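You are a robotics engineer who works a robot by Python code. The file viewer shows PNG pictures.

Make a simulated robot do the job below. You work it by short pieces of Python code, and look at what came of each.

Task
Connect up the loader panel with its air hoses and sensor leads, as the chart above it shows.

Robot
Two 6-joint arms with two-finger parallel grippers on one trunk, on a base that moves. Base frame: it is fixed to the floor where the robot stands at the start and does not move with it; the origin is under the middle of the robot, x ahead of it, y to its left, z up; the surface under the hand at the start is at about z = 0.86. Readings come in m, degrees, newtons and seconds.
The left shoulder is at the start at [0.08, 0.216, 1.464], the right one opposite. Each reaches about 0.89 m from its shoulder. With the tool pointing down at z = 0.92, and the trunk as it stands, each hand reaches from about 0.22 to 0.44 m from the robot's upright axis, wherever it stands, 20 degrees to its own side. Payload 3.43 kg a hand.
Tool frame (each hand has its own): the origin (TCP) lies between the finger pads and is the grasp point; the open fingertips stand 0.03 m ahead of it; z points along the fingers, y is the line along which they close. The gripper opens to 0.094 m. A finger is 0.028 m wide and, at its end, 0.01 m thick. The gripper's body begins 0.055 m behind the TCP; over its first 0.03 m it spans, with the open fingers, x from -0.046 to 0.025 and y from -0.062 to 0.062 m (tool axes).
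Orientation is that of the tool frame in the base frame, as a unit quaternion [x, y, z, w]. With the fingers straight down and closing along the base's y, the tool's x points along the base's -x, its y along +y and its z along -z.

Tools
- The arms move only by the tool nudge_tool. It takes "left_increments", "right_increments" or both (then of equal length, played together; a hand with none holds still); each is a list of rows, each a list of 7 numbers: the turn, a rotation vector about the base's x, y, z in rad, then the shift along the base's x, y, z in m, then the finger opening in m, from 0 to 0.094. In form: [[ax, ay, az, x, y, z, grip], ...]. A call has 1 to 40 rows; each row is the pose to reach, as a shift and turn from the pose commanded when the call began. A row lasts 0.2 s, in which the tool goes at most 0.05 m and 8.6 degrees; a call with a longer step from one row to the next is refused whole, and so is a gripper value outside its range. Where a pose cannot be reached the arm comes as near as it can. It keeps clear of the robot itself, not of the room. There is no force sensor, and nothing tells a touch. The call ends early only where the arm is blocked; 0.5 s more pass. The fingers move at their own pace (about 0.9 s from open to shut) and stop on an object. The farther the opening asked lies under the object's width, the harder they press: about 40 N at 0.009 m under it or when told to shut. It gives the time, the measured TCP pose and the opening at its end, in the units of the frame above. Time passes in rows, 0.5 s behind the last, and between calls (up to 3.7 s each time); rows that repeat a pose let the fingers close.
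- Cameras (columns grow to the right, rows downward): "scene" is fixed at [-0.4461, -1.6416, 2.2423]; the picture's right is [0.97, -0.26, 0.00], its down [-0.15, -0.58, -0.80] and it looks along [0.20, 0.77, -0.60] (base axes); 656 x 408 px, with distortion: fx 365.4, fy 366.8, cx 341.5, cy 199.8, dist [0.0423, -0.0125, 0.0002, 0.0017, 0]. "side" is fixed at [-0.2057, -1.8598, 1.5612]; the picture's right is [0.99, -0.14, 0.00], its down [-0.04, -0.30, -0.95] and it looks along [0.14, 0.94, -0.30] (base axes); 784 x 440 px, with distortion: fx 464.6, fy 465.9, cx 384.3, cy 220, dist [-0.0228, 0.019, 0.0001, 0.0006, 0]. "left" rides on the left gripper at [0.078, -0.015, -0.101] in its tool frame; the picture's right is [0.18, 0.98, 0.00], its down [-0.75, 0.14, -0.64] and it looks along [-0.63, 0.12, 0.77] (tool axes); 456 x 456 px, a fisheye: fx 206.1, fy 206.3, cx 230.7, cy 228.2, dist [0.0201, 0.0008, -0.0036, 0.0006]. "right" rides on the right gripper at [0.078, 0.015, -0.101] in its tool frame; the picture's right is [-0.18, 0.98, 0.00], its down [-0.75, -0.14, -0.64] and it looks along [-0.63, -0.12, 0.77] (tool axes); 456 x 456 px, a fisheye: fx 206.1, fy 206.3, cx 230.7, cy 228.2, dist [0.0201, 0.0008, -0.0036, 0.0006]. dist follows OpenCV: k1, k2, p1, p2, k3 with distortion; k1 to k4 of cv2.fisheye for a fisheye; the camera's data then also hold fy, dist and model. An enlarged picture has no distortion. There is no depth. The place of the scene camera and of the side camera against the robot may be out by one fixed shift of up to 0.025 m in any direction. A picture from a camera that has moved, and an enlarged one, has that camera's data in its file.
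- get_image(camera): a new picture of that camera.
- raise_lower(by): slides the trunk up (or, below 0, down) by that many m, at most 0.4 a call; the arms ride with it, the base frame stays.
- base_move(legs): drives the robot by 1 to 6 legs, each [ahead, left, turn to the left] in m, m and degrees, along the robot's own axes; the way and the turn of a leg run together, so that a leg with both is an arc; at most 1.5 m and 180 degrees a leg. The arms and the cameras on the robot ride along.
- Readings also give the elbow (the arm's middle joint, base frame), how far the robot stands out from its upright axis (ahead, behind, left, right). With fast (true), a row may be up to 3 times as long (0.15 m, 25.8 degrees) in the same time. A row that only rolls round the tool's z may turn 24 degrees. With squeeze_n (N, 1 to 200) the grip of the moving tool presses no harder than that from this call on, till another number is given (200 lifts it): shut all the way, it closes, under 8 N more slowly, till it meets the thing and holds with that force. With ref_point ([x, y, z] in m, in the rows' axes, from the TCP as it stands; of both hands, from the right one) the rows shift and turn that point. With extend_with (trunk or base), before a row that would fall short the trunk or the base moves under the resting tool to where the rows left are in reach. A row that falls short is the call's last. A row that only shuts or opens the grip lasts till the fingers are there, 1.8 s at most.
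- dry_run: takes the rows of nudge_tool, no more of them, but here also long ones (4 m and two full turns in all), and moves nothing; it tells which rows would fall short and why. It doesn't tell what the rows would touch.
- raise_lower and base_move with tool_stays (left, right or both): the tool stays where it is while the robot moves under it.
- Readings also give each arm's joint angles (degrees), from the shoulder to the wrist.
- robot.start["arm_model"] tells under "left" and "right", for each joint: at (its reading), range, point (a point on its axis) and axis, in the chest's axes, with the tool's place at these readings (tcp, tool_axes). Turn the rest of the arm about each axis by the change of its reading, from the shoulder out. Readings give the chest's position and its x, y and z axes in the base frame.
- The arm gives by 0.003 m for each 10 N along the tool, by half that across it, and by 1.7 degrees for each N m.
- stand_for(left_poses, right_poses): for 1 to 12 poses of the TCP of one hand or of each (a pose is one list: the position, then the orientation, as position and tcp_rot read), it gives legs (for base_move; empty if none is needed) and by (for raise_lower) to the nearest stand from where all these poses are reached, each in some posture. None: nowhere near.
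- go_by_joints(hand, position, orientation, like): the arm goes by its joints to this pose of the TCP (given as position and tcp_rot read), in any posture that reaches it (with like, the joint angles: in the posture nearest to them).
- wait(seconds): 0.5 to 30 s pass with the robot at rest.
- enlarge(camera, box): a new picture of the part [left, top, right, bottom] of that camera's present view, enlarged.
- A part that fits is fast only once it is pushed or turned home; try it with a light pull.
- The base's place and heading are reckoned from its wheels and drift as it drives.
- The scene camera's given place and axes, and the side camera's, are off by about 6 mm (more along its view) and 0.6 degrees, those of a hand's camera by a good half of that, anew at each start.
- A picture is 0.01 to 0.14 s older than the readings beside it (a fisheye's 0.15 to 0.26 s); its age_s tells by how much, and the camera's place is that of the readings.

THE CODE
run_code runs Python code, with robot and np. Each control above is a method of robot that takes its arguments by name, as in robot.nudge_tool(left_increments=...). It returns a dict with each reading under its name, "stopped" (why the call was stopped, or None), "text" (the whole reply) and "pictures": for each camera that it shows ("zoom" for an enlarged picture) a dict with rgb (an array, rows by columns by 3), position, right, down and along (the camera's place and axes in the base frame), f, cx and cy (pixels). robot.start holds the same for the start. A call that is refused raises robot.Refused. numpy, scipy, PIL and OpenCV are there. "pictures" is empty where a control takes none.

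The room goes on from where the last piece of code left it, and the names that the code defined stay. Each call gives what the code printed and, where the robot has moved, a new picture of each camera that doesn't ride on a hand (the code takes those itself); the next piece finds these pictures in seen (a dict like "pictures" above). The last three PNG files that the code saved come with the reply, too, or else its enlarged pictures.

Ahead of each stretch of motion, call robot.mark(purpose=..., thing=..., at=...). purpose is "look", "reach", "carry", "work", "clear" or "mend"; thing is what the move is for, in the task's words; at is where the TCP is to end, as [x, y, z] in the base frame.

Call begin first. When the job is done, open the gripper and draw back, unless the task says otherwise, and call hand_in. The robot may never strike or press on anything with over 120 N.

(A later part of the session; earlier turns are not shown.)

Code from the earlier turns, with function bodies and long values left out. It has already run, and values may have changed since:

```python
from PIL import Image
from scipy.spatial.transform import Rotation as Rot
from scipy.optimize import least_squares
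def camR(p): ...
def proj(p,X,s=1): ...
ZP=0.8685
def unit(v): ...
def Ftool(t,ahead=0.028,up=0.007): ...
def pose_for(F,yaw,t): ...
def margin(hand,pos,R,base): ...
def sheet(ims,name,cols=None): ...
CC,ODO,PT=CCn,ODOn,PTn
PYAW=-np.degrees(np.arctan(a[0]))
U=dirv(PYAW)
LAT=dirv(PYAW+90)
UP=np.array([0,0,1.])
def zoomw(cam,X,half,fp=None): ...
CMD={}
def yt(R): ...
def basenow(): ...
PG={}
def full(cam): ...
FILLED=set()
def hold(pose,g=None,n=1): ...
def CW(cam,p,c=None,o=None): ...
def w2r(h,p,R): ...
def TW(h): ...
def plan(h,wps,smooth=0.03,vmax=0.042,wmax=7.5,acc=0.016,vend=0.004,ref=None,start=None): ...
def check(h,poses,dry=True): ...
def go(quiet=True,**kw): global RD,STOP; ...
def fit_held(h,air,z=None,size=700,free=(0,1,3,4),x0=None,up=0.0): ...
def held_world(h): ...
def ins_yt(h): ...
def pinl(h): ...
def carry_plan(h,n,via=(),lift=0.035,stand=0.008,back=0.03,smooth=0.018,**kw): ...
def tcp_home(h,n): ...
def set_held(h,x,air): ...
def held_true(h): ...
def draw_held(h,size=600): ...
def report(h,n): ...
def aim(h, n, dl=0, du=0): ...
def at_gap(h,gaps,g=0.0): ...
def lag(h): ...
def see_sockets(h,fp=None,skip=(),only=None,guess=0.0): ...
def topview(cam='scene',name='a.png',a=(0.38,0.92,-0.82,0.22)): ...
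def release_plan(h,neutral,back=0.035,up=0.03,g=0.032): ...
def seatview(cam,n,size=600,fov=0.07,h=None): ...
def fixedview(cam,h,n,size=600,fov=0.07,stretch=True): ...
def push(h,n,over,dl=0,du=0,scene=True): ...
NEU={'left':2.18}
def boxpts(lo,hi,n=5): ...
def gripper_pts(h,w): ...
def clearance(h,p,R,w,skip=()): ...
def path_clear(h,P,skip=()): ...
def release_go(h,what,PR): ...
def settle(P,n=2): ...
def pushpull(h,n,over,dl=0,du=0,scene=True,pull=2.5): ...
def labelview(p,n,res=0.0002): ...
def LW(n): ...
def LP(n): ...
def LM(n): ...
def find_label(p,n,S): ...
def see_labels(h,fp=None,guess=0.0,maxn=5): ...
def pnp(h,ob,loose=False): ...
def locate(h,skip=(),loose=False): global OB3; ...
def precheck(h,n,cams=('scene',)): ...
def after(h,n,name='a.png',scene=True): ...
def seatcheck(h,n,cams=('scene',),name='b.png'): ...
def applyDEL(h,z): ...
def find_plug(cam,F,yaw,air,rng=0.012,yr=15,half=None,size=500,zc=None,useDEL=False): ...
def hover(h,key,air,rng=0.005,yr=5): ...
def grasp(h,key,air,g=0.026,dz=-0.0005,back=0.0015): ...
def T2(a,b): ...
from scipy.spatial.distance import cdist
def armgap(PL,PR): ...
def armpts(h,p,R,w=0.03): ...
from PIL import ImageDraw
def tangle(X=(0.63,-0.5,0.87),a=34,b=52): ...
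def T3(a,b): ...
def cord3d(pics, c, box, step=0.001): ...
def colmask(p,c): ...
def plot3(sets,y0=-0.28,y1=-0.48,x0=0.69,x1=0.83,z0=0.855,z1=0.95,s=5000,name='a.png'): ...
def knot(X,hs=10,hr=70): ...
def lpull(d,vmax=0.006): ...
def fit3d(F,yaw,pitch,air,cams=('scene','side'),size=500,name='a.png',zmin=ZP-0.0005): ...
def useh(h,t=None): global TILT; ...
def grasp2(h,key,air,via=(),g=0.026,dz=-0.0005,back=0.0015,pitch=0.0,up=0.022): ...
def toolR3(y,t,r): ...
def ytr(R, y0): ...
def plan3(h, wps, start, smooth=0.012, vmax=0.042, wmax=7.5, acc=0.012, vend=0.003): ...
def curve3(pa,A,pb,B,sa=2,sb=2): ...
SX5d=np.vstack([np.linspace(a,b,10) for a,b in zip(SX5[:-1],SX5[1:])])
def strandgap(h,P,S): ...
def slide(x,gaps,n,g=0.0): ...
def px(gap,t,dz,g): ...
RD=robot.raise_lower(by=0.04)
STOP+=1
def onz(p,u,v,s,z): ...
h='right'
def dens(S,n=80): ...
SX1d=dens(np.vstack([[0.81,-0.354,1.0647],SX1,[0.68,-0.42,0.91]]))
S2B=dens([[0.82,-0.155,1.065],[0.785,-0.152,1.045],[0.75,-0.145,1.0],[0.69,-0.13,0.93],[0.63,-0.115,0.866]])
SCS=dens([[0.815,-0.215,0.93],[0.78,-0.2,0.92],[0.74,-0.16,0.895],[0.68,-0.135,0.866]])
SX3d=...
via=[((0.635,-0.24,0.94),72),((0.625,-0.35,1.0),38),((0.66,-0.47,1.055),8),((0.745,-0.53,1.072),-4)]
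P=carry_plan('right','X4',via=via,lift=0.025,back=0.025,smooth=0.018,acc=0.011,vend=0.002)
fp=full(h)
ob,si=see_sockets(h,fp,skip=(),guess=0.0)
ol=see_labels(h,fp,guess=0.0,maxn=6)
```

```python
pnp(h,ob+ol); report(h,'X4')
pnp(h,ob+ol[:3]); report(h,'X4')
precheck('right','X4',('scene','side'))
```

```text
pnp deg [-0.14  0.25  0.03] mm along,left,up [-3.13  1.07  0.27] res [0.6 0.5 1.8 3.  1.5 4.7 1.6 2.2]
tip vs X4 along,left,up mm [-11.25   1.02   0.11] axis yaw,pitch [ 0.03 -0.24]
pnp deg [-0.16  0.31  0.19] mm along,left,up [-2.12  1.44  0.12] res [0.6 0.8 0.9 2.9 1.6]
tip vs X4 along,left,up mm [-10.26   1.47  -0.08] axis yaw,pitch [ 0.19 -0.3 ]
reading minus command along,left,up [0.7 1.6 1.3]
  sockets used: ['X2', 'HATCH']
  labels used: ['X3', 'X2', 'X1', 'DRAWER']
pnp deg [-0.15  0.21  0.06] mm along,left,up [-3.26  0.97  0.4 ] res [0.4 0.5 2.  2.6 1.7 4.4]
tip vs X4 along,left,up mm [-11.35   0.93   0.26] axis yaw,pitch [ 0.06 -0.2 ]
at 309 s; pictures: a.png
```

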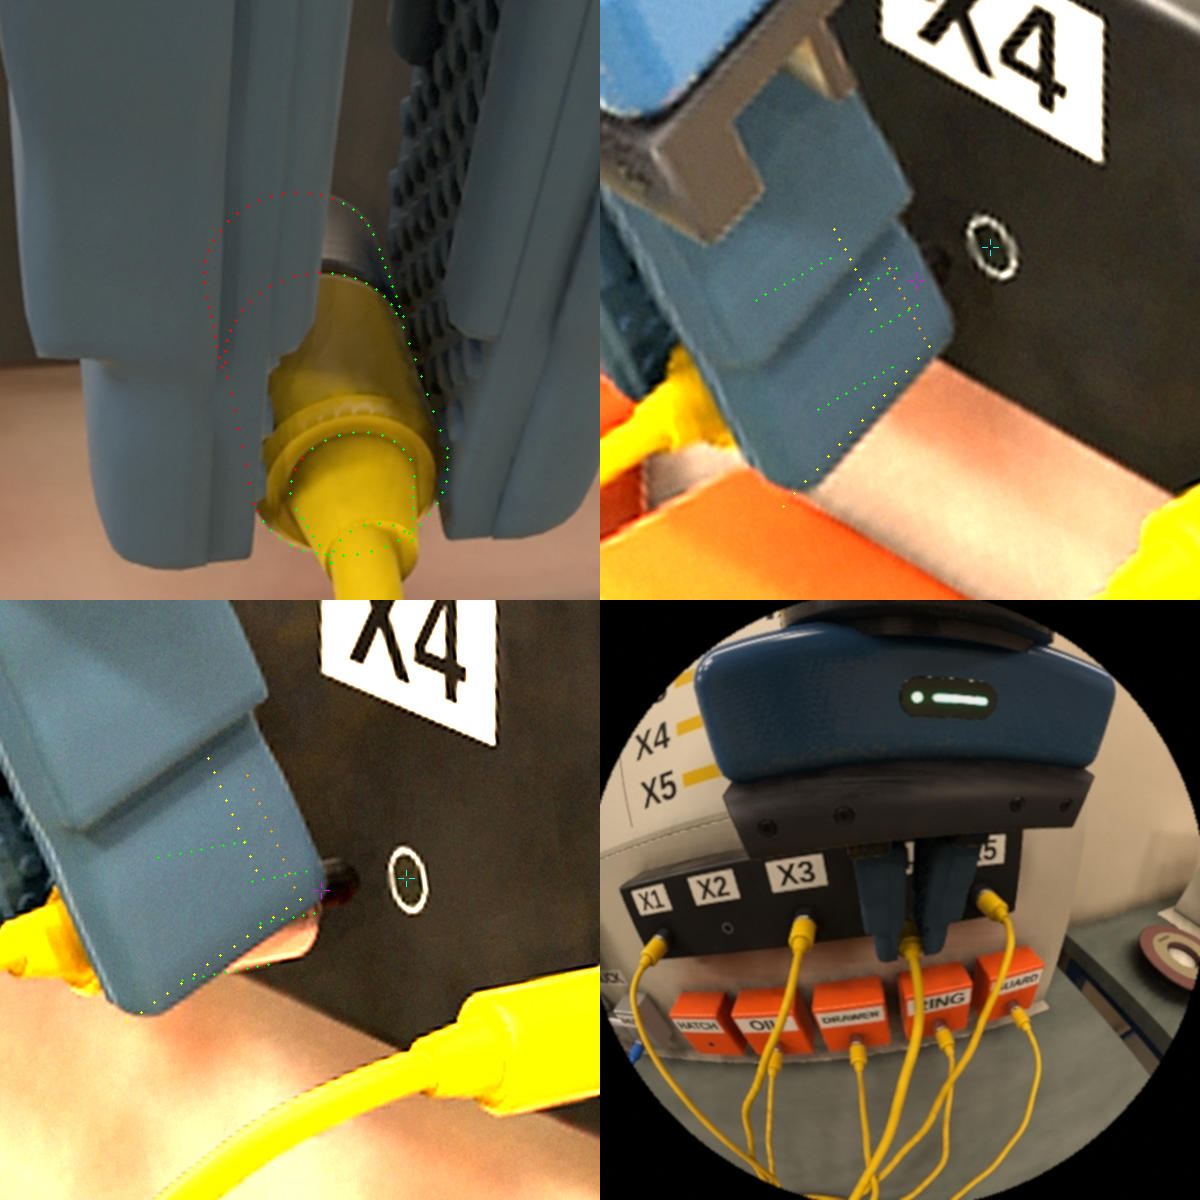

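```python
def pnp_free(h,ob,sr=0.03,st=0.02):
    p,R=TW(h); cw=CW(h,ob[0][2]); X=np.array([LM(o[3]) for o in ob]); D=np.array([o[4] for o in ob]); SG=np.array([o[5] for o in ob])[:,None]; B=np.array([U,LAT,UP])
    def f(x):
        Rd=Rot.from_rotvec(x[:3]).as_matrix(); o=p+Rd@(cw['position']-p)+x[3:]; E=(X-o)@(Rd@camR(cw))
        return np.r_[((E/np.linalg.norm(E,axis=1)[:,None]-D)/SG).ravel(),x[:3]/sr,B@x[3:]/st]
    s=least_squares(f,np.zeros(6),x_scale=0.001); x=s.x
    print([o[3] for o in ob]); print('deg',np.round(np.degrees(x[:3]),2),'mm',np.round(B@x[3:]*1000,2),'res',np.round(np.linalg.norm(s.fun[:-6].reshape(-1,3),axis=1),1)); print('res at 0',np.round(f(np.zeros(6))[:-6].reshape(-1,3),1).tolist())
    print('sd',np.round(np.sqrt(np.diag(np.linalg.inv(s.jac.T@s.jac)))*[57,57,57,1000,1000,1000],2))
    return x
x=pnp_free(h,ob+ol)
print(RD['text'])
print(RD['right_position'],CMD['right'][0], fp['position'], fp['age_s'])
```

```text
['X2', 'HATCH', 'L_X3', 'L_X2', 'L_X1', 'L_DRAWER', 'L_RING', 'L_OIL']
deg [-0.2   0.28 -0.05] mm [-3.44  1.14  0.53] res [0.6 1.2 1.7 2.7 1.6 4.2 2.4 1.9]
res at 0 [[10.4, -12.6, -9.1], [4.6, -18.6, -17.6], [7.5, -6.0, -2.3], [9.4, -6.7, -7.2], [5.6, -6.5, -7.1], [-2.8, -10.8, -4.6], [0.2, -10.8, -4.3], [1.4, -11.5, -7.1]]
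sd [0.06 0.12 0.09 0.35 0.23 0.21]
t: 308.9
left_position: [0.5127, 0.1493, 0.9296]
left_tcp_rot: [0.983, 0.022, -0.183, 0.005]
left_width: 0.0302
left_joint angles: [48.3, 3.8, 0.0, 88.7, -14.5, -107.9, 135.4]
left_elbow: [0.362, -0.0737, 1.1464]
right_position: [0.7911, -0.5304, 1.0924]
right_tcp_rot: [0.033, 0.977, -0.006, 0.212]
right_width: 0.0127
right_joint angles: [-6.5, 14.0, 0.0, 104.3, -2.7, -94.0, 5.7]
right_elbow: [0.411, -0.5387, 1.1631]
right joints allow a turn about the tool's z of: [160.0, -170.0]
trunk travel left (down, up): [-0.835, 0.005]
robot x, y, heading: [0.2223, -0.3219, -3.8]
stands out: [0.609, 0.368, 0.555, 0.363]
chest position: [0.2212, -0.3236, 1.5025]
chest axes: [[0.9977, -0.0676, -0.0002], [0.0676, 0.9977, -0.0001], [0.0002, 0.0001, 1.0]]
[0.7911, -0.5304, 1.0924] [ 0.7903 -0.5319  1.0911] [ 0.6792 -0.5094  1.151 ] 0.228
at 309 s; pictures: none, as the robot has not moved
```

```python
RD=robot.wait(seconds=0.5); STOP+=1
precheck('right','X4',('scene','side'))
```

```text
reading minus command along,left,up [0.3 1.4 1.3]
  sockets used: ['X2', 'HATCH']
  labels used: ['X3', 'X2', 'X1', 'DRAWER']
pnp deg [-0.07  0.    0.06] mm along,left,up [-0.34  1.18  1.22] res [0.6 0.4 0.3 0.2 0.1 0.1]
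tip vs X4 along,left,up mm [-8.34  1.19  1.22] axis yaw,pitch [0.06 0.  ]
at 309 s; pictures: scene, side, a.png
```

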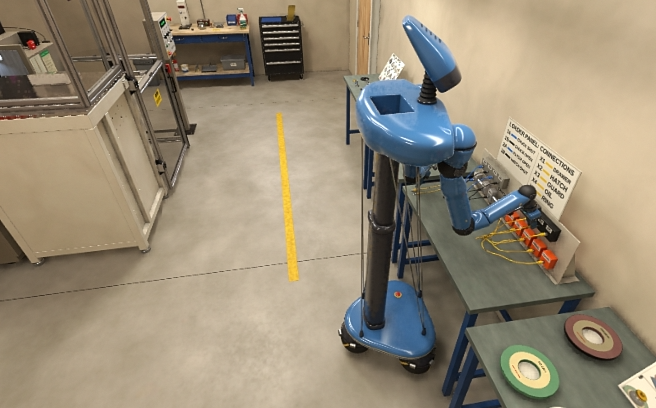

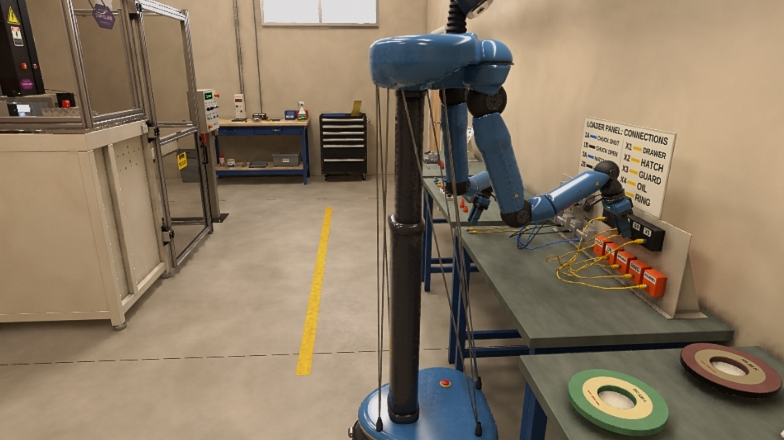

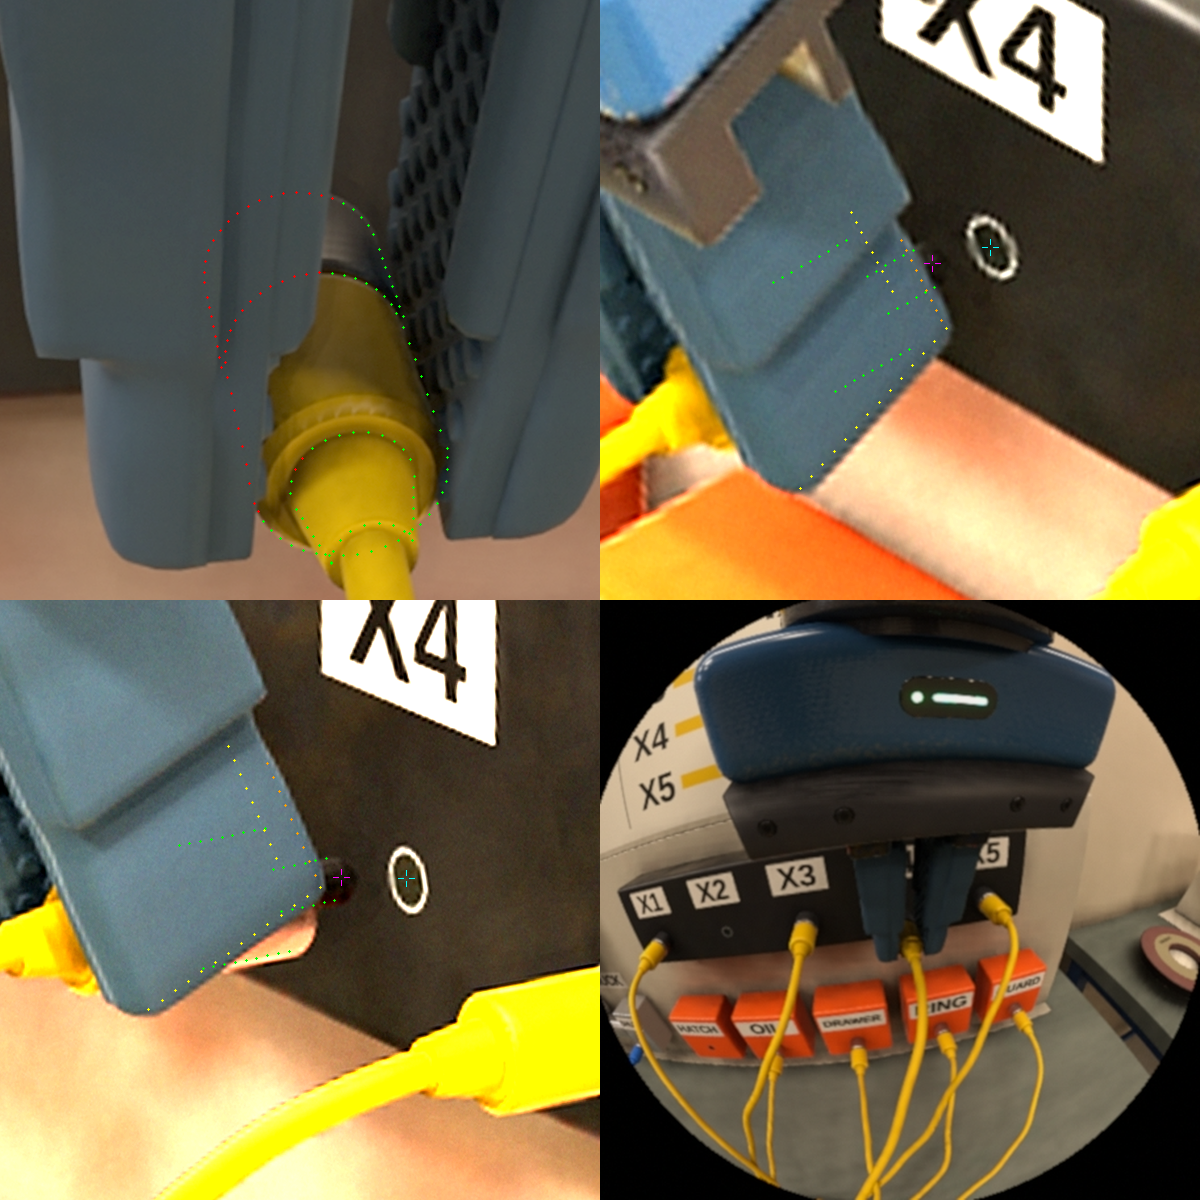

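```python
robot.mark(purpose='work',thing='press the plug home in X4 and pull-test it',at=tcp_home('right','X4'))
pushpull('right','X4',6.5,du=0.4,scene=('scene','side'),pull=2.3)
```

```text
right t 312.5 err mm [ 1.8  0.3 -0. ] deg [ 0.08 -0.09  0.29] width 0.0127 q [-6.0, 16.1, 0.0, 101.0, -2.4, -92.7, 5.2] chest z 1.503 stopped None
reading minus command along,left,up [ 1.8  0.4 -0. ]
  sockets used: ['X2', 'HATCH']
  labels used: ['X3', 'X5', 'X2', 'X1']
pnp deg [0.01 0.11 0.14] mm along,left,up [1.59 0.89 0.92] res [1.2 0.2 0.6 0.4 0.9 0.3]
tip vs X4 along,left,up mm [ 8.24 -0.23  0.03] axis yaw,pitch [ 0.07 -0.11]
gap of ferrule mm 0.76
at 312 s; pictures: scene, side, a.png
```

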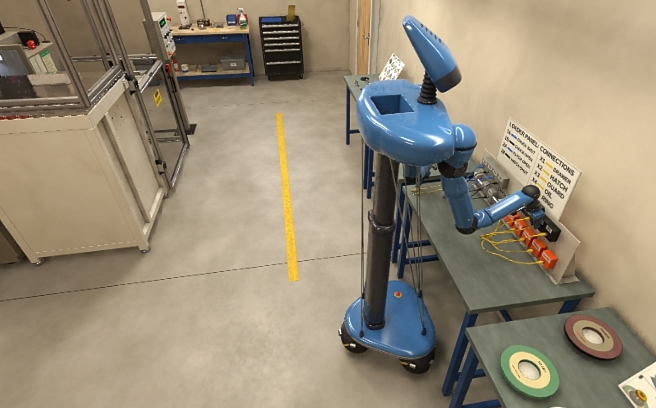

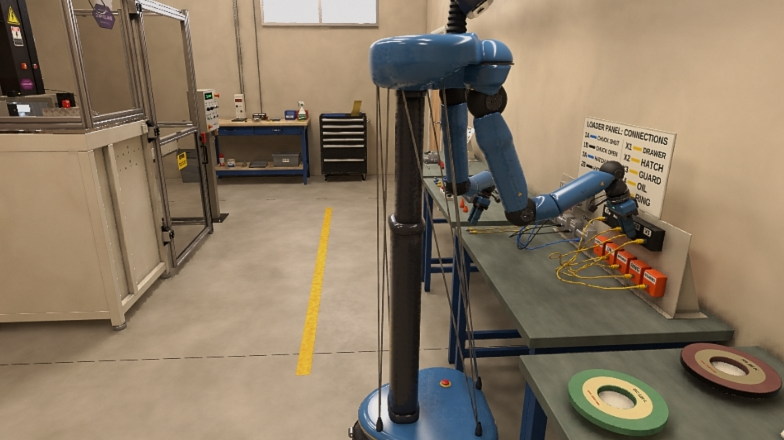

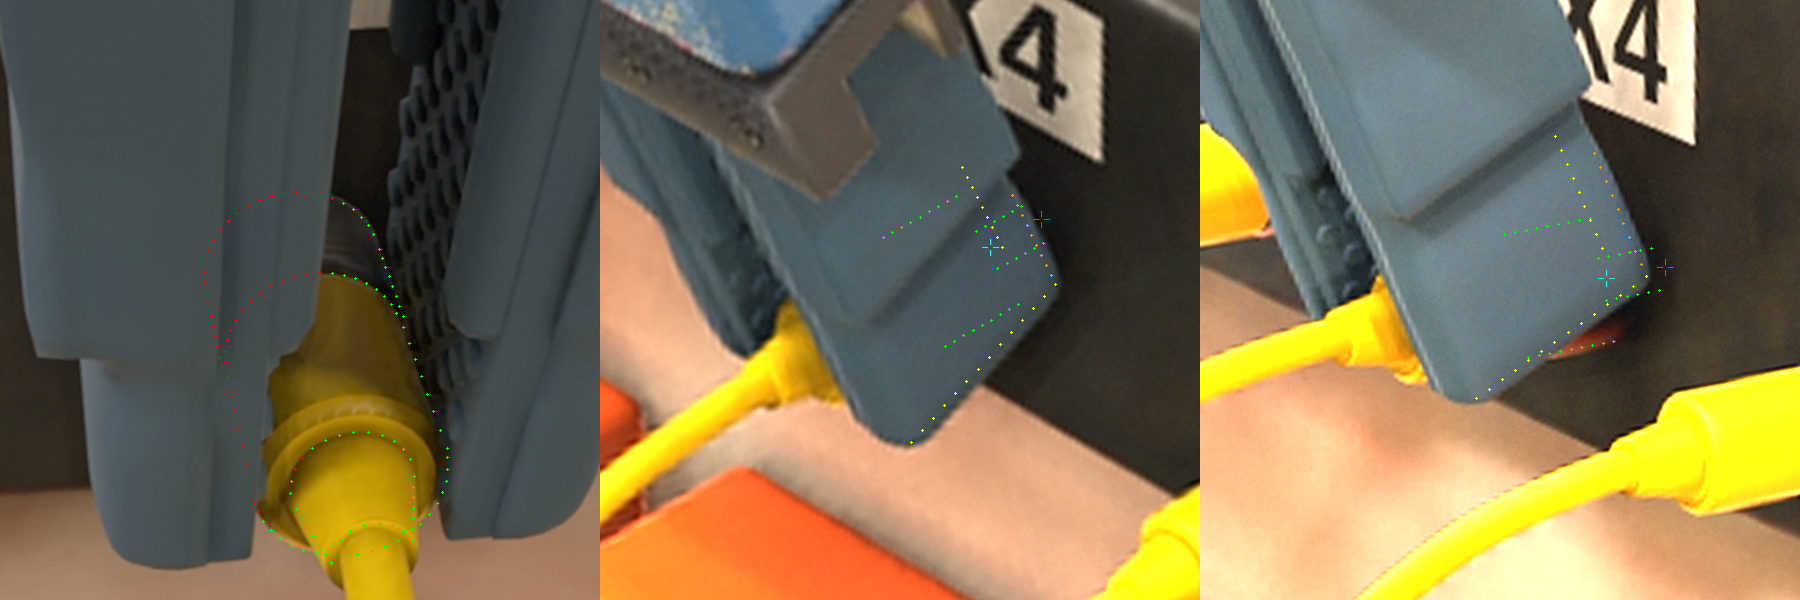

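```python
FILLED.add('X4')
CAM={c:CW(c,full(c))['position'] for c in ('scene','side')}
def occl(h,p,R,X):
    A,r=armpts(h,p,R); out=[]
    for c in CAM:
        d=unit(X-CAM[c]); E=A-CAM[c]; out.append(round((np.linalg.norm(E-np.outer(E@d,d),axis=1)-r).min()*1000))
    return out
useh('right',25)
for F in [(0.52,-0.60,1.0),(0.50,-0.62,0.97),(0.55,-0.62,1.0),(0.50,-0.56,1.0),(0.55,-0.68,1.02),(0.58,-0.62,1.03)]:
    p,R=pose_for(F,-4,25)
    print(F,round(margin('right',*w2r('right',p,R),basenow())[0]),[occl('right',p,R,X) for X in (PT['HATCH']-0.02*U,PT['X2']-0.02*U,np.array([0.5,0.08,0.866]),np.array([0.55,-0.05,0.866]),PT['CS'],PT['HO'],PT['1A'])])
```

```text
(0.52, -0.6, 1.0) 10 [[82, 93], [149, 145], [-38, 52], [19, 16], [76, 66], [47, 20], [59, 57]]
(0.5, -0.62, 0.97) 14 [[104, 101], [174, 165], [-39, 40], [24, 9], [110, 86], [47, 43], [59, 79]]
(0.55, -0.62, 1.0) 13 [[49, 57], [118, 112], [-18, 40], [0, 46], [54, 32], [47, 7], [59, 24]]
(0.5, -0.56, 1.0) 8 [[116, 132], [181, 179], [-32, 39], [16, 6], [100, 103], [47, 36], [59, 92]]
(0.55, -0.68, 1.02) 13 [[24, 26], [94, 78], [3, 33], [-16, 64], [52, 3], [47, -1], [59, -5]]
(0.58, -0.62, 1.03) 11 [[14, 41], [79, 76], [4, 34], [-22, 72], [12, 14], [47, 0], [59, -10]]
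at 312 s; pictures: none, as the robot has not moved
```

```python
h='right'; useh(h,25)
a=at_gap(h,[NEU[h]+0.5]); PR=a+hold(a[0],0.03); Fh=PT['X4']; y0,t0=yt(a[0][1])
PR+=plan(h,[(Fh-U*0.04+UP*0.028,y0,t0,0.03),(np.array([0.69,-0.565,1.09]),y0,29,0.04),(np.array([0.555,-0.615,1.015]),y0,30,0.05)],start=PR[-1],smooth=0.015,acc=0.012)
assert check(h,PR); path_clear(h,PR); strandgap(h,PR,SX5d)
release_go(h,'plug in X4',PR)
sheet([seatview(c,n,450) for c in ('side','scene') for n in ('X4','OIL','X3','X5')],'a.png',4)
topview('scene','b.png')
Image.fromarray(zoomw('side',np.array((0.70,-0.36,0.95)),56)['rgb']).resize((1568,886),Image.LANCZOS).save('c.png')
```

```text
right 14 rows; least joint margin 10.3 at row 10 [ 12. -27.   0. 137.  -6. -81.  11.]
right hand would fall short: row 13, 14 (row 13: the arm would meet the robot's body; short by 0.003 m and 0.0 degrees; no clear posture reaches the last pose from here; it does with the base -0.071 m ahead and 0.071 to the left; it does with the tool turned by [-13.0, 1.0, -8.0] degrees about the base axes; with extend_with the robot looks for a place from which the rows are in reach)
Traceback (most recent call last):
  File "code186", line 5, in <module>
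    assert check(h,PR); path_clear(h,PR); strandgap(h,PR,SX5d)
           ~~~~~^^^^^^
AssertionError
at 312 s; pictures: scene, side
```

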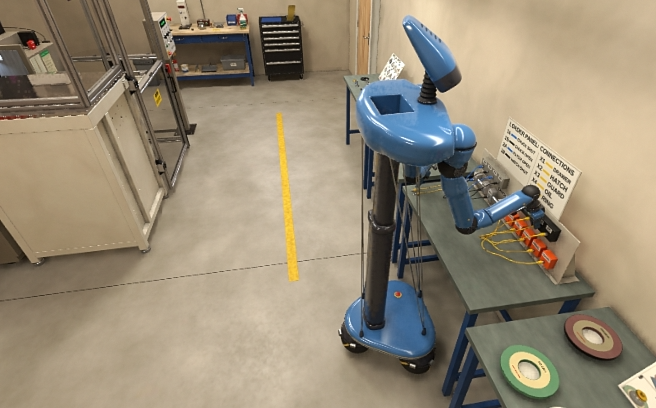

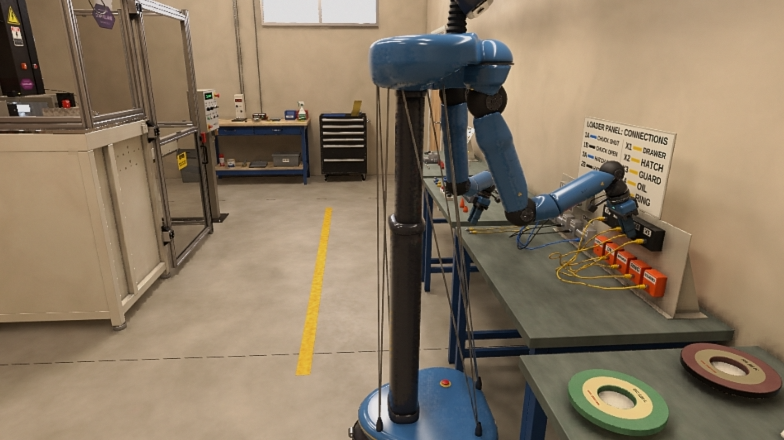

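```python
PR0=a+hold(a[0],0.03)
cands={}
for F,t in [((0.56,-0.60,1.0),16),((0.55,-0.58,0.99),12),((0.58,-0.60,1.02),22),((0.54,-0.62,0.99),12),((0.57,-0.57,1.02),18)]:
    PR=PR0+plan(h,[(Fh-U*0.04+UP*0.028,y0,t0,0.03),(np.array([0.69,-0.56,1.085]),y0,25,0.04),(np.array(F),y0,t,0.05)],start=PR0[-1],smooth=0.015,acc=0.012)
    ok=check(h,PR); p,R=PR[-1][:2]; cands[F]=PR
    print(F,t,ok,[occl('right',p,R,X) for X in (PT['HATCH']-0.02*U,PT['X2']-0.02*U,np.array([0.5,0.08,0.866]),np.array([0.55,-0.05,0.866]),PT['CS'],PT['HO'],PT['1A'])])
```

```text
right 14 rows; least joint margin 13.6 at row 6 [  -3.   -1.    0.  127.    1. -101.   -3.]
every row is in reach
(0.56, -0.6, 1.0) 16 True [[16, 51], [81, 95], [10, 27], [-28, 65], [11, 19], [47, 4], [59, -13]]
right 14 rows; least joint margin 13.6 at row 6 [  -3.   -2.    0.  128.    1. -101.   -3.]
every row is in reach
(0.55, -0.58, 0.99) 12 True [[24, 62], [86, 107], [13, 24], [-32, 64], [10, 33], [47, 5], [59, -8]]
right 13 rows; least joint margin 12.1 at row 12 [ 10. -23.   0. 135.  -4. -90.   9.]
every row is in reach
(0.58, -0.6, 1.02) 22 True [[18, 52], [80, 84], [9, 29], [-27, 70], [6, 19], [47, 1], [59, -10]]
right 14 rows; least joint margin 13.6 at row 5 [  -5.    3.    0.  123.    2. -101.   -4.]
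every row is in reach
(0.54, -0.62, 0.99) 12 True [[10, 46], [80, 96], [8, 26], [-25, 61], [22, 23], [47, 2], [59, -15]]
right 13 rows; least joint margin 11.1 at row 12 [  2. -23.   0. 136.  -1. -95.   2.]
every row is in reach
(0.57, -0.57, 1.02) 18 True [[35, 72], [87, 100], [15, 28], [-34, 73], [1, 37], [47, 3], [59, 1]]
at 312 s; pictures: scene, side
```

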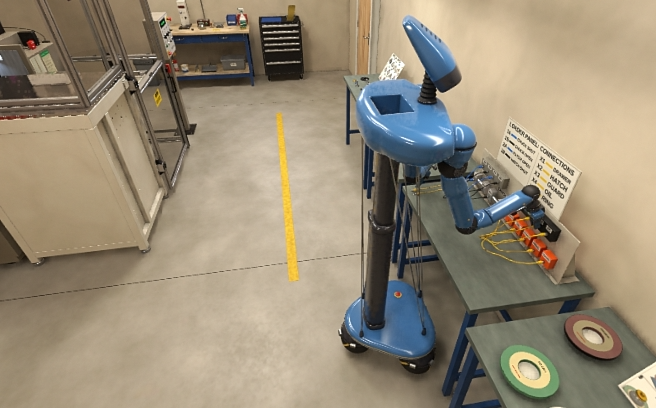

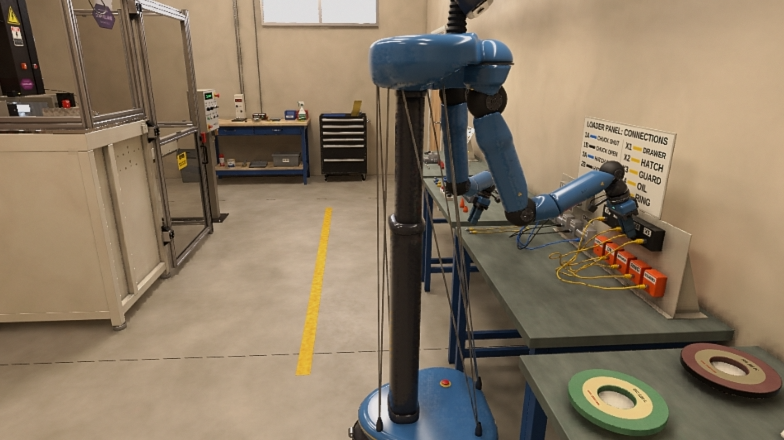

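```python
PR=cands[(0.57,-0.57,1.02)]; path_clear(h,PR); strandgap(h,PR,SX5d)
release_go(h,'plug in X4',PR)
sheet([seatview(c,n,450) for c in ('side','scene') for n in ('X4','OIL','X3','X5')],'a.png',4)
topview('side','b.png')
Image.fromarray(zoomw('side',np.array((0.70,-0.36,0.95)),56)['rgb']).resize((1568,886),Image.LANCZOS).save('c.png')
```

```text
clear mm: {'up': (np.float64(4.2), 1), 'X5': (np.float64(22.3), 1), 'X3': (np.float64(24.0), 1), 'X4': (np.float64(-1.1), 0)}
strand gap mm [ 35.  28.  31.  33.  43.  56.  85. 107. 124. 139. 151. 160. 164.]
right t 316.2 err mm [0.7 1.6 0.3] deg [-0.33 -0.06  0.14] width 0.0501 q [1.0, -22.7, 0.0, 135.9, 0.1, -95.2, -1.2] chest z 1.5034 stopped None
at 316 s; pictures: scene, side, a.png, b.png, c.png
```

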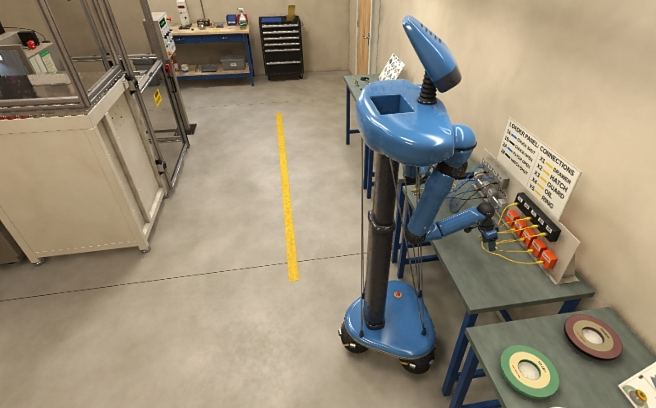

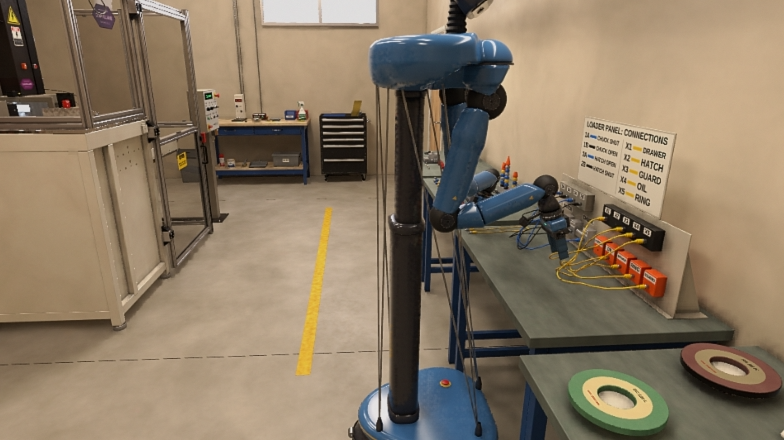

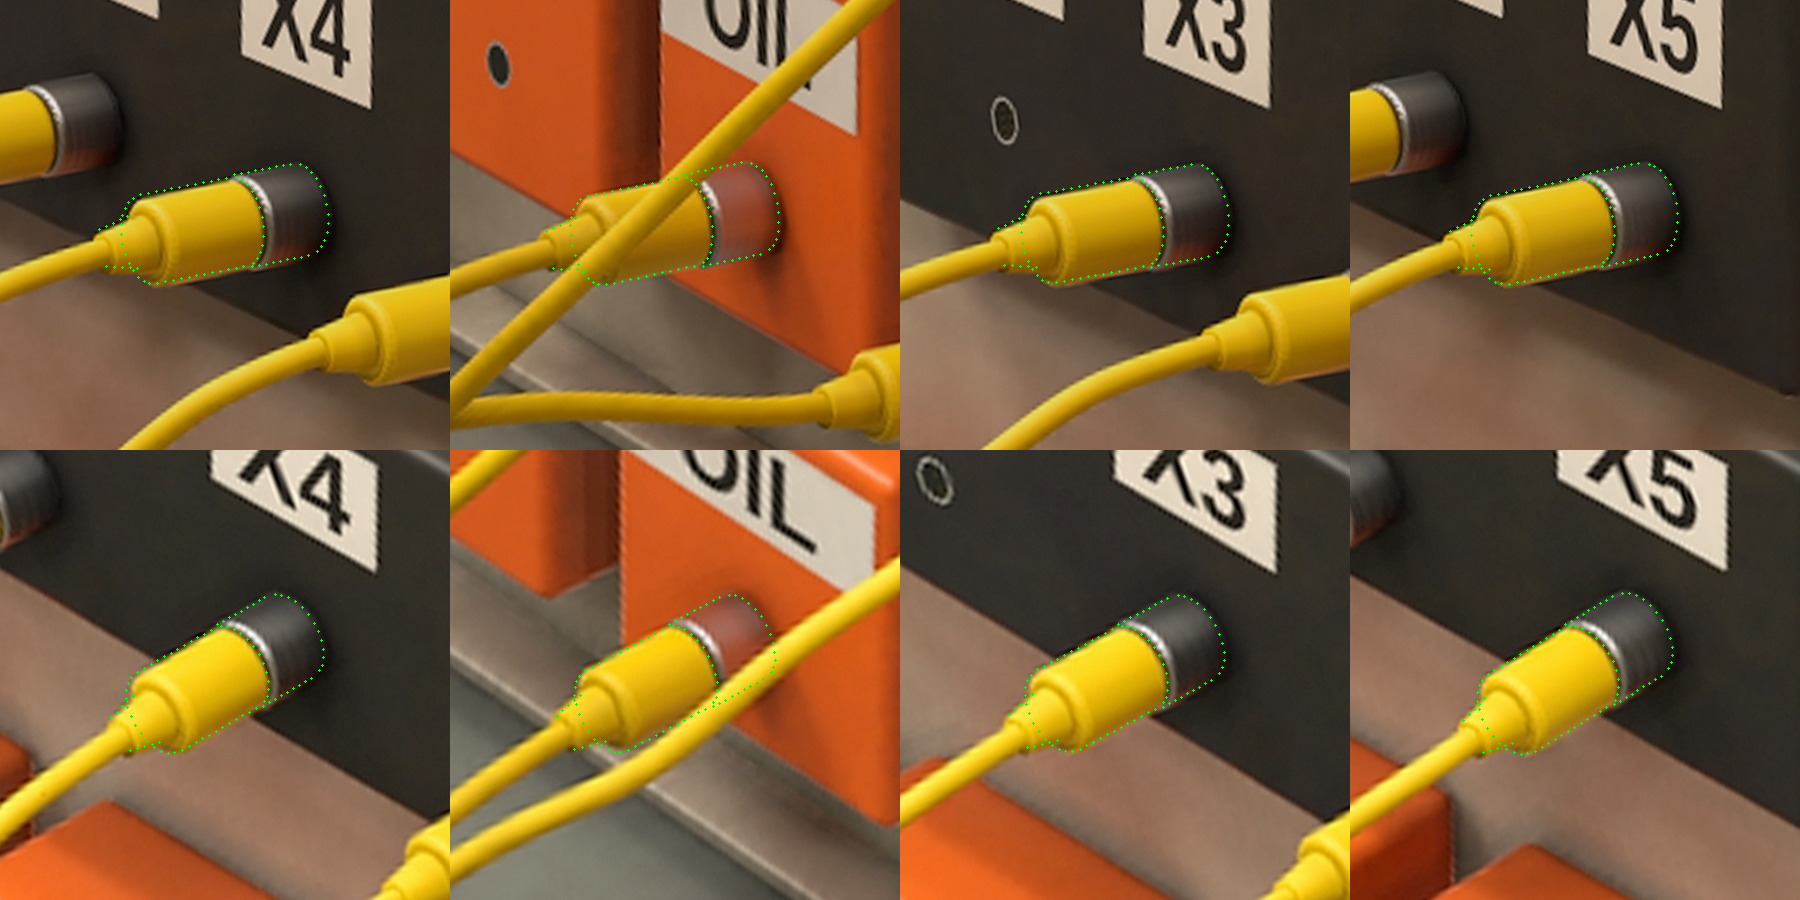

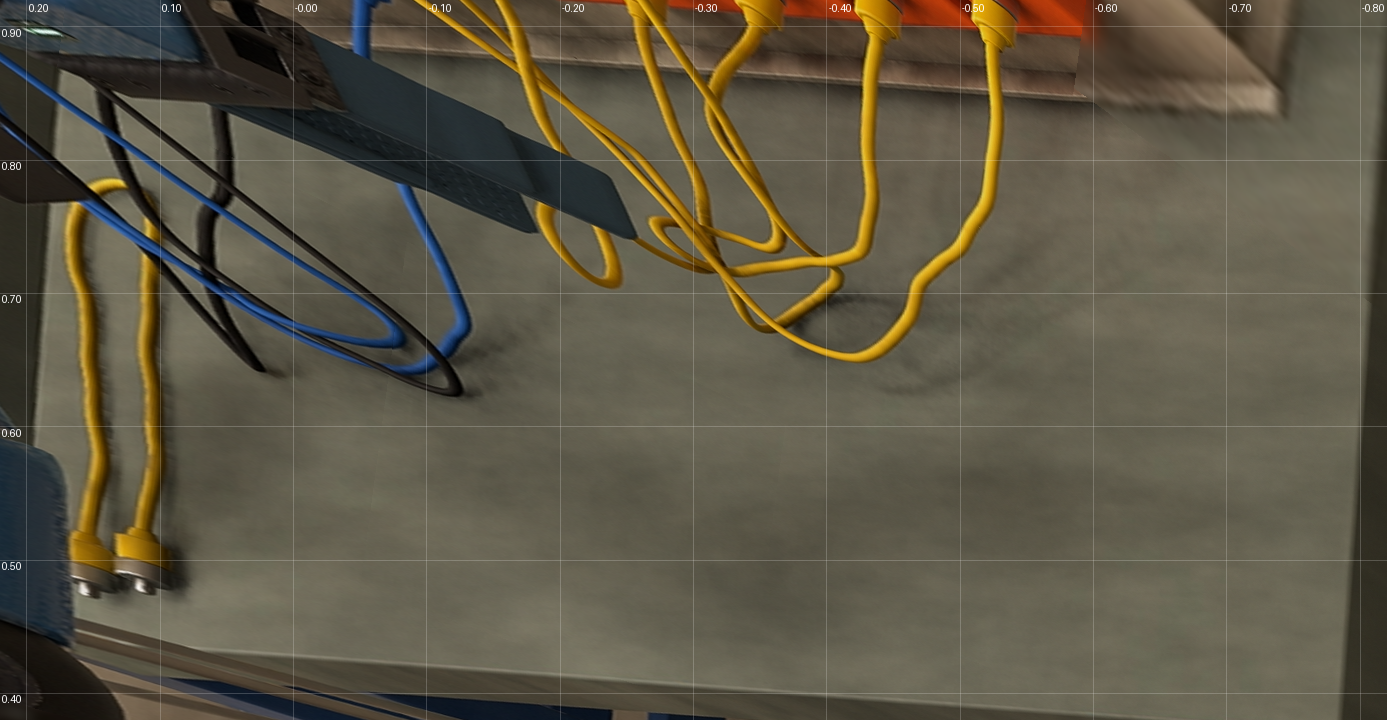

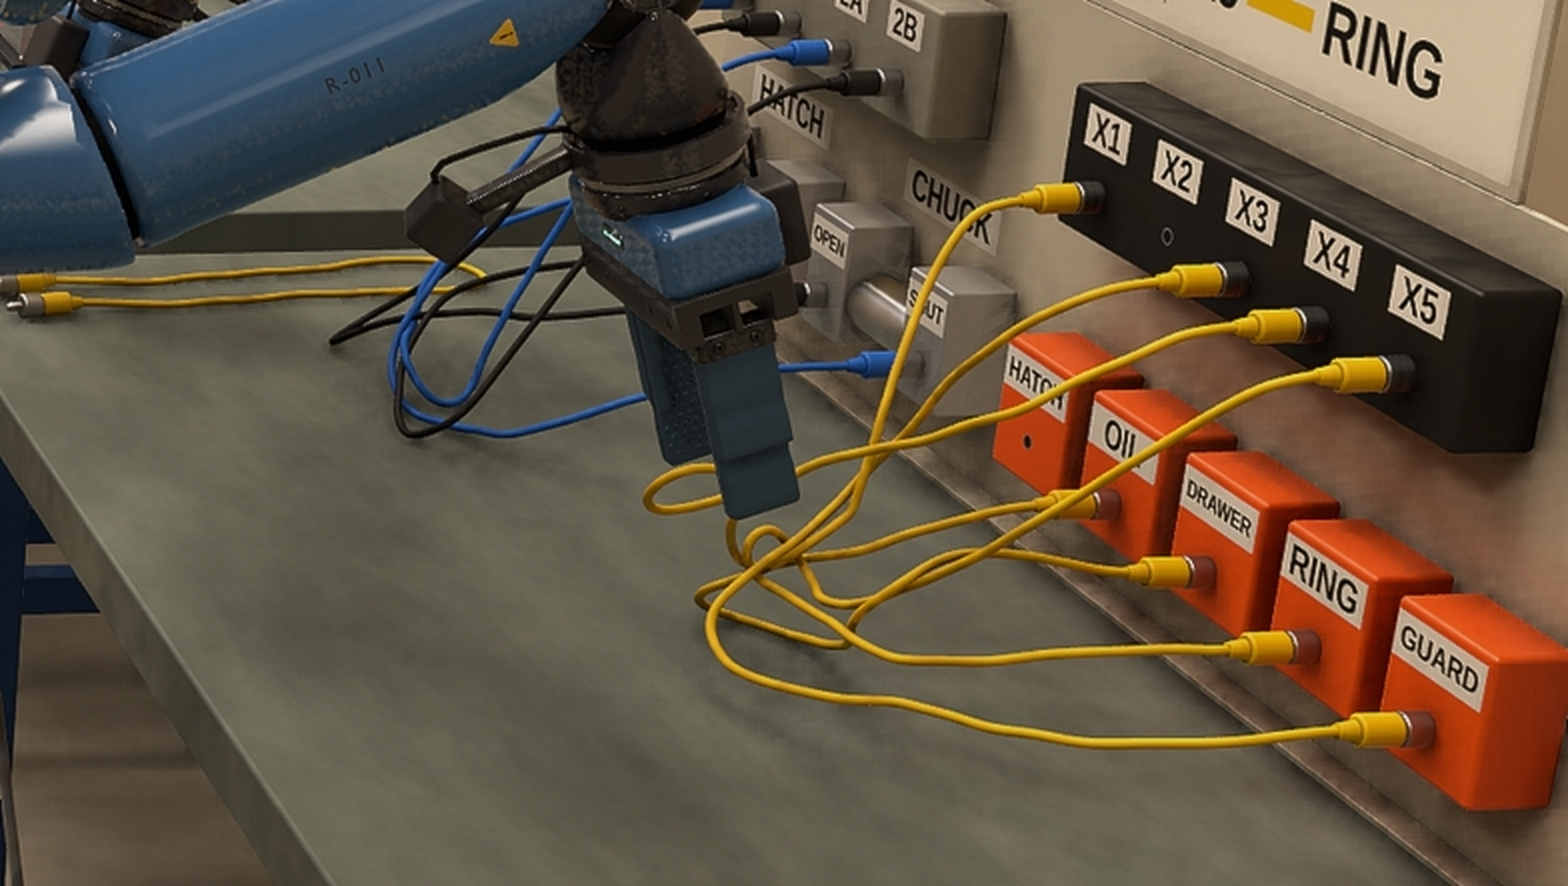

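```python
pb=zoomw('side',np.array((0.70,-0.36,0.95)),56); pa=zoomw('scene',np.array((0.70,-0.36,0.95)),38)
pr=CW('right',full('right'))
Image.fromarray(pa['rgb']).resize((1312,824),Image.LANCZOS).save('a.png')
im=Image.fromarray(pr['rgb']).resize((1140,1140),Image.LANCZOS); d=ImageDraw.Draw(im)
for S in (SX1d,SCS):
    for q in proj(pr,S[::4])*2.5+0.75: d.ellipse([q[0]-2,q[1]-2,q[0]+2,q[1]+2],fill=(0,255,0))
im.rotate(180).save('b.png')
useh('left',25)
for t in (25,32):
  useh('left',t)
  for r in (0,-20,-25,-30,-35,-40,-45):
    R=toolR3(PYAW,t,r); p=PT['HATCH']-R@Ftool(t); G=p+gripper_pts('left',0.03)@R.T
    c=clearance('left',p,R,0.03)
    print(t,r,'margin',round(margin('left',*w2r('left',p,R),basenow())[0]),'X1 strand',round(cdist(G,SX1d).min()*1000),'CS',round(cdist(G,SCS).min()*1000),'2B',round(cdist(G,S2B).min()*1000),{k:round(v*1000) for k,v in c.items() if v<0.04})
useh('left',25)
```

```text
25 0 margin 47 X1 strand 1 CS 81 2B 120 {'low': 3, 'up': 14, 'X1': -5}
25 -20 margin 53 X1 strand 13 CS 66 2B 81 {'low': 3, 'up': 11, 'X1': 13}
25 -25 margin 55 X1 strand 21 CS 58 2B 73 {'low': 3, 'up': 11, 'X1': 23}
25 -30 margin 54 X1 strand 29 CS 50 2B 59 {'low': 3, 'up': 11, 'X1': 32}
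25 -35 margin 53 X1 strand 36 CS 43 2B 43 {'low': 3, 'up': 12, 'CS': 35}
25 -40 margin 50 X1 strand 43 CS 35 2B 28 {'low': 3, 'up': 16, 'CS': 28, '2B': 36}
25 -45 margin 48 X1 strand 49 CS 27 2B 12 {'low': 3, 'up': 23, 'CS': 20, '2B': 28}
32 0 margin 53 X1 strand 1 CS 81 2B 121 {'low': 4, 'up': 25, 'X1': -2}
32 -20 margin 59 X1 strand 13 CS 66 2B 81 {'low': 4, 'up': 23, 'X1': 18}
32 -25 margin 59 X1 strand 22 CS 59 2B 75 {'low': 4, 'up': 23, 'X1': 25}
32 -30 margin 58 X1 strand 29 CS 51 2B 68 {'low': 4, 'up': 23, 'X1': 33}
32 -35 margin 56 X1 strand 36 CS 44 2B 55 {'low': 4, 'up': 23, 'CS': 37}
32 -40 margin 54 X1 strand 43 CS 35 2B 42 {'low': 4, 'up': 26, 'CS': 28}
32 -45 margin 52 X1 strand 49 CS 28 2B 30 {'low': 4, 'up': 31, 'CS': 21}
at 316 s; pictures: a.png, b.png
```

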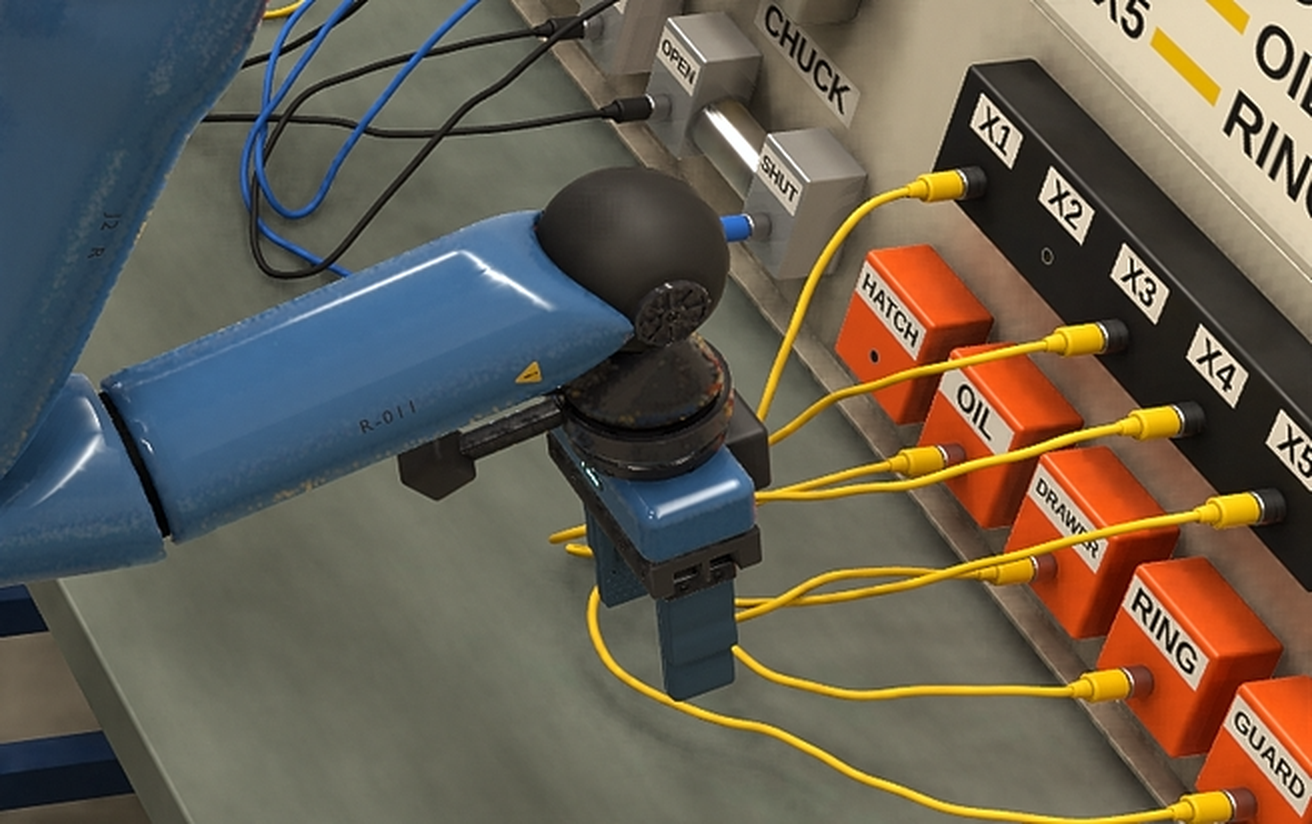

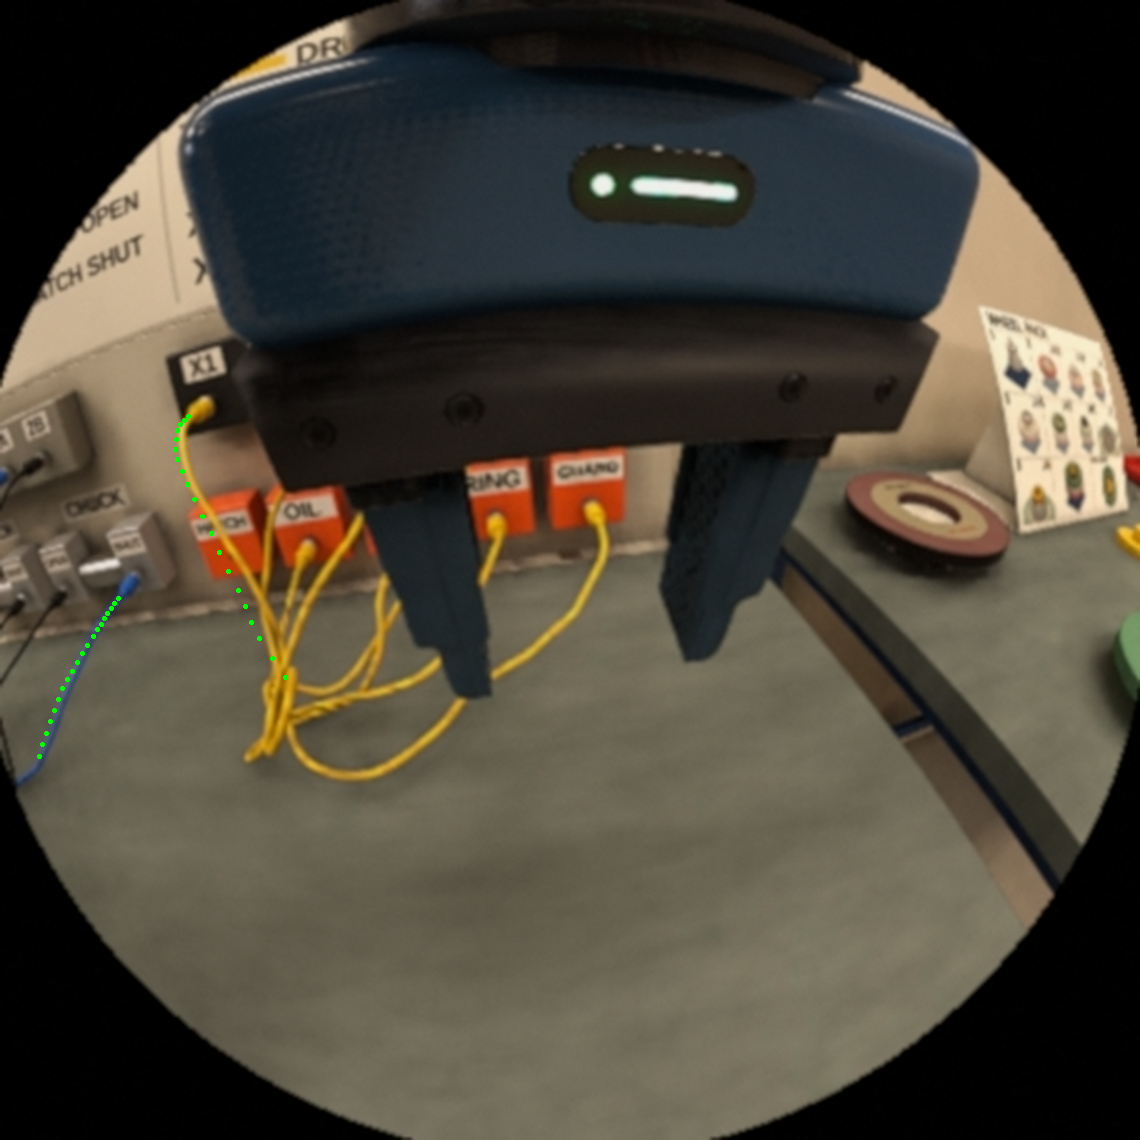

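```python
h='left'; useh(h,25)
hover(h,'Ya2',False,rng=0.003,yr=5)
F,y=PG['Ya2']; assert np.linalg.norm(F-[0.4789,0.1472,ZP])<0.003
robot.mark(purpose='reach',thing='a plug of the last sensor lead',at=pose_for(F,y,25)[0].tolist())
grasp(h,'Ya2',False,g=0.03,dz=-0.0006,back=0.001)
```

```text
sockets used: []
  labels used: []
no landmarks seen
left plug [0.479  0.1473 0.8666] 183.8
moved by [0.  0.1 0. ] 0.1
left t 318.4 err mm [-0.1  1.2  1.2] deg [-0.14  0.09  0.08] width 0.0126 q [47.8, 6.3, 0.0, 78.0, -16.3, -103.5, 138.9] chest z 1.5034 stopped None
  sockets used: []
  labels used: []
no landmarks seen
up by landmarks 0.6
held left along,left,up mm, yaw,pitch deg [ 0.54 -0.09  0.1  -0.17  1.08] score 2.64
held left along,left,up mm, yaw,pitch deg [ 0.72 -0.21  0.1   0.    0.6 ] score 2.652
at 318 s; pictures: scene, side, a.png
```

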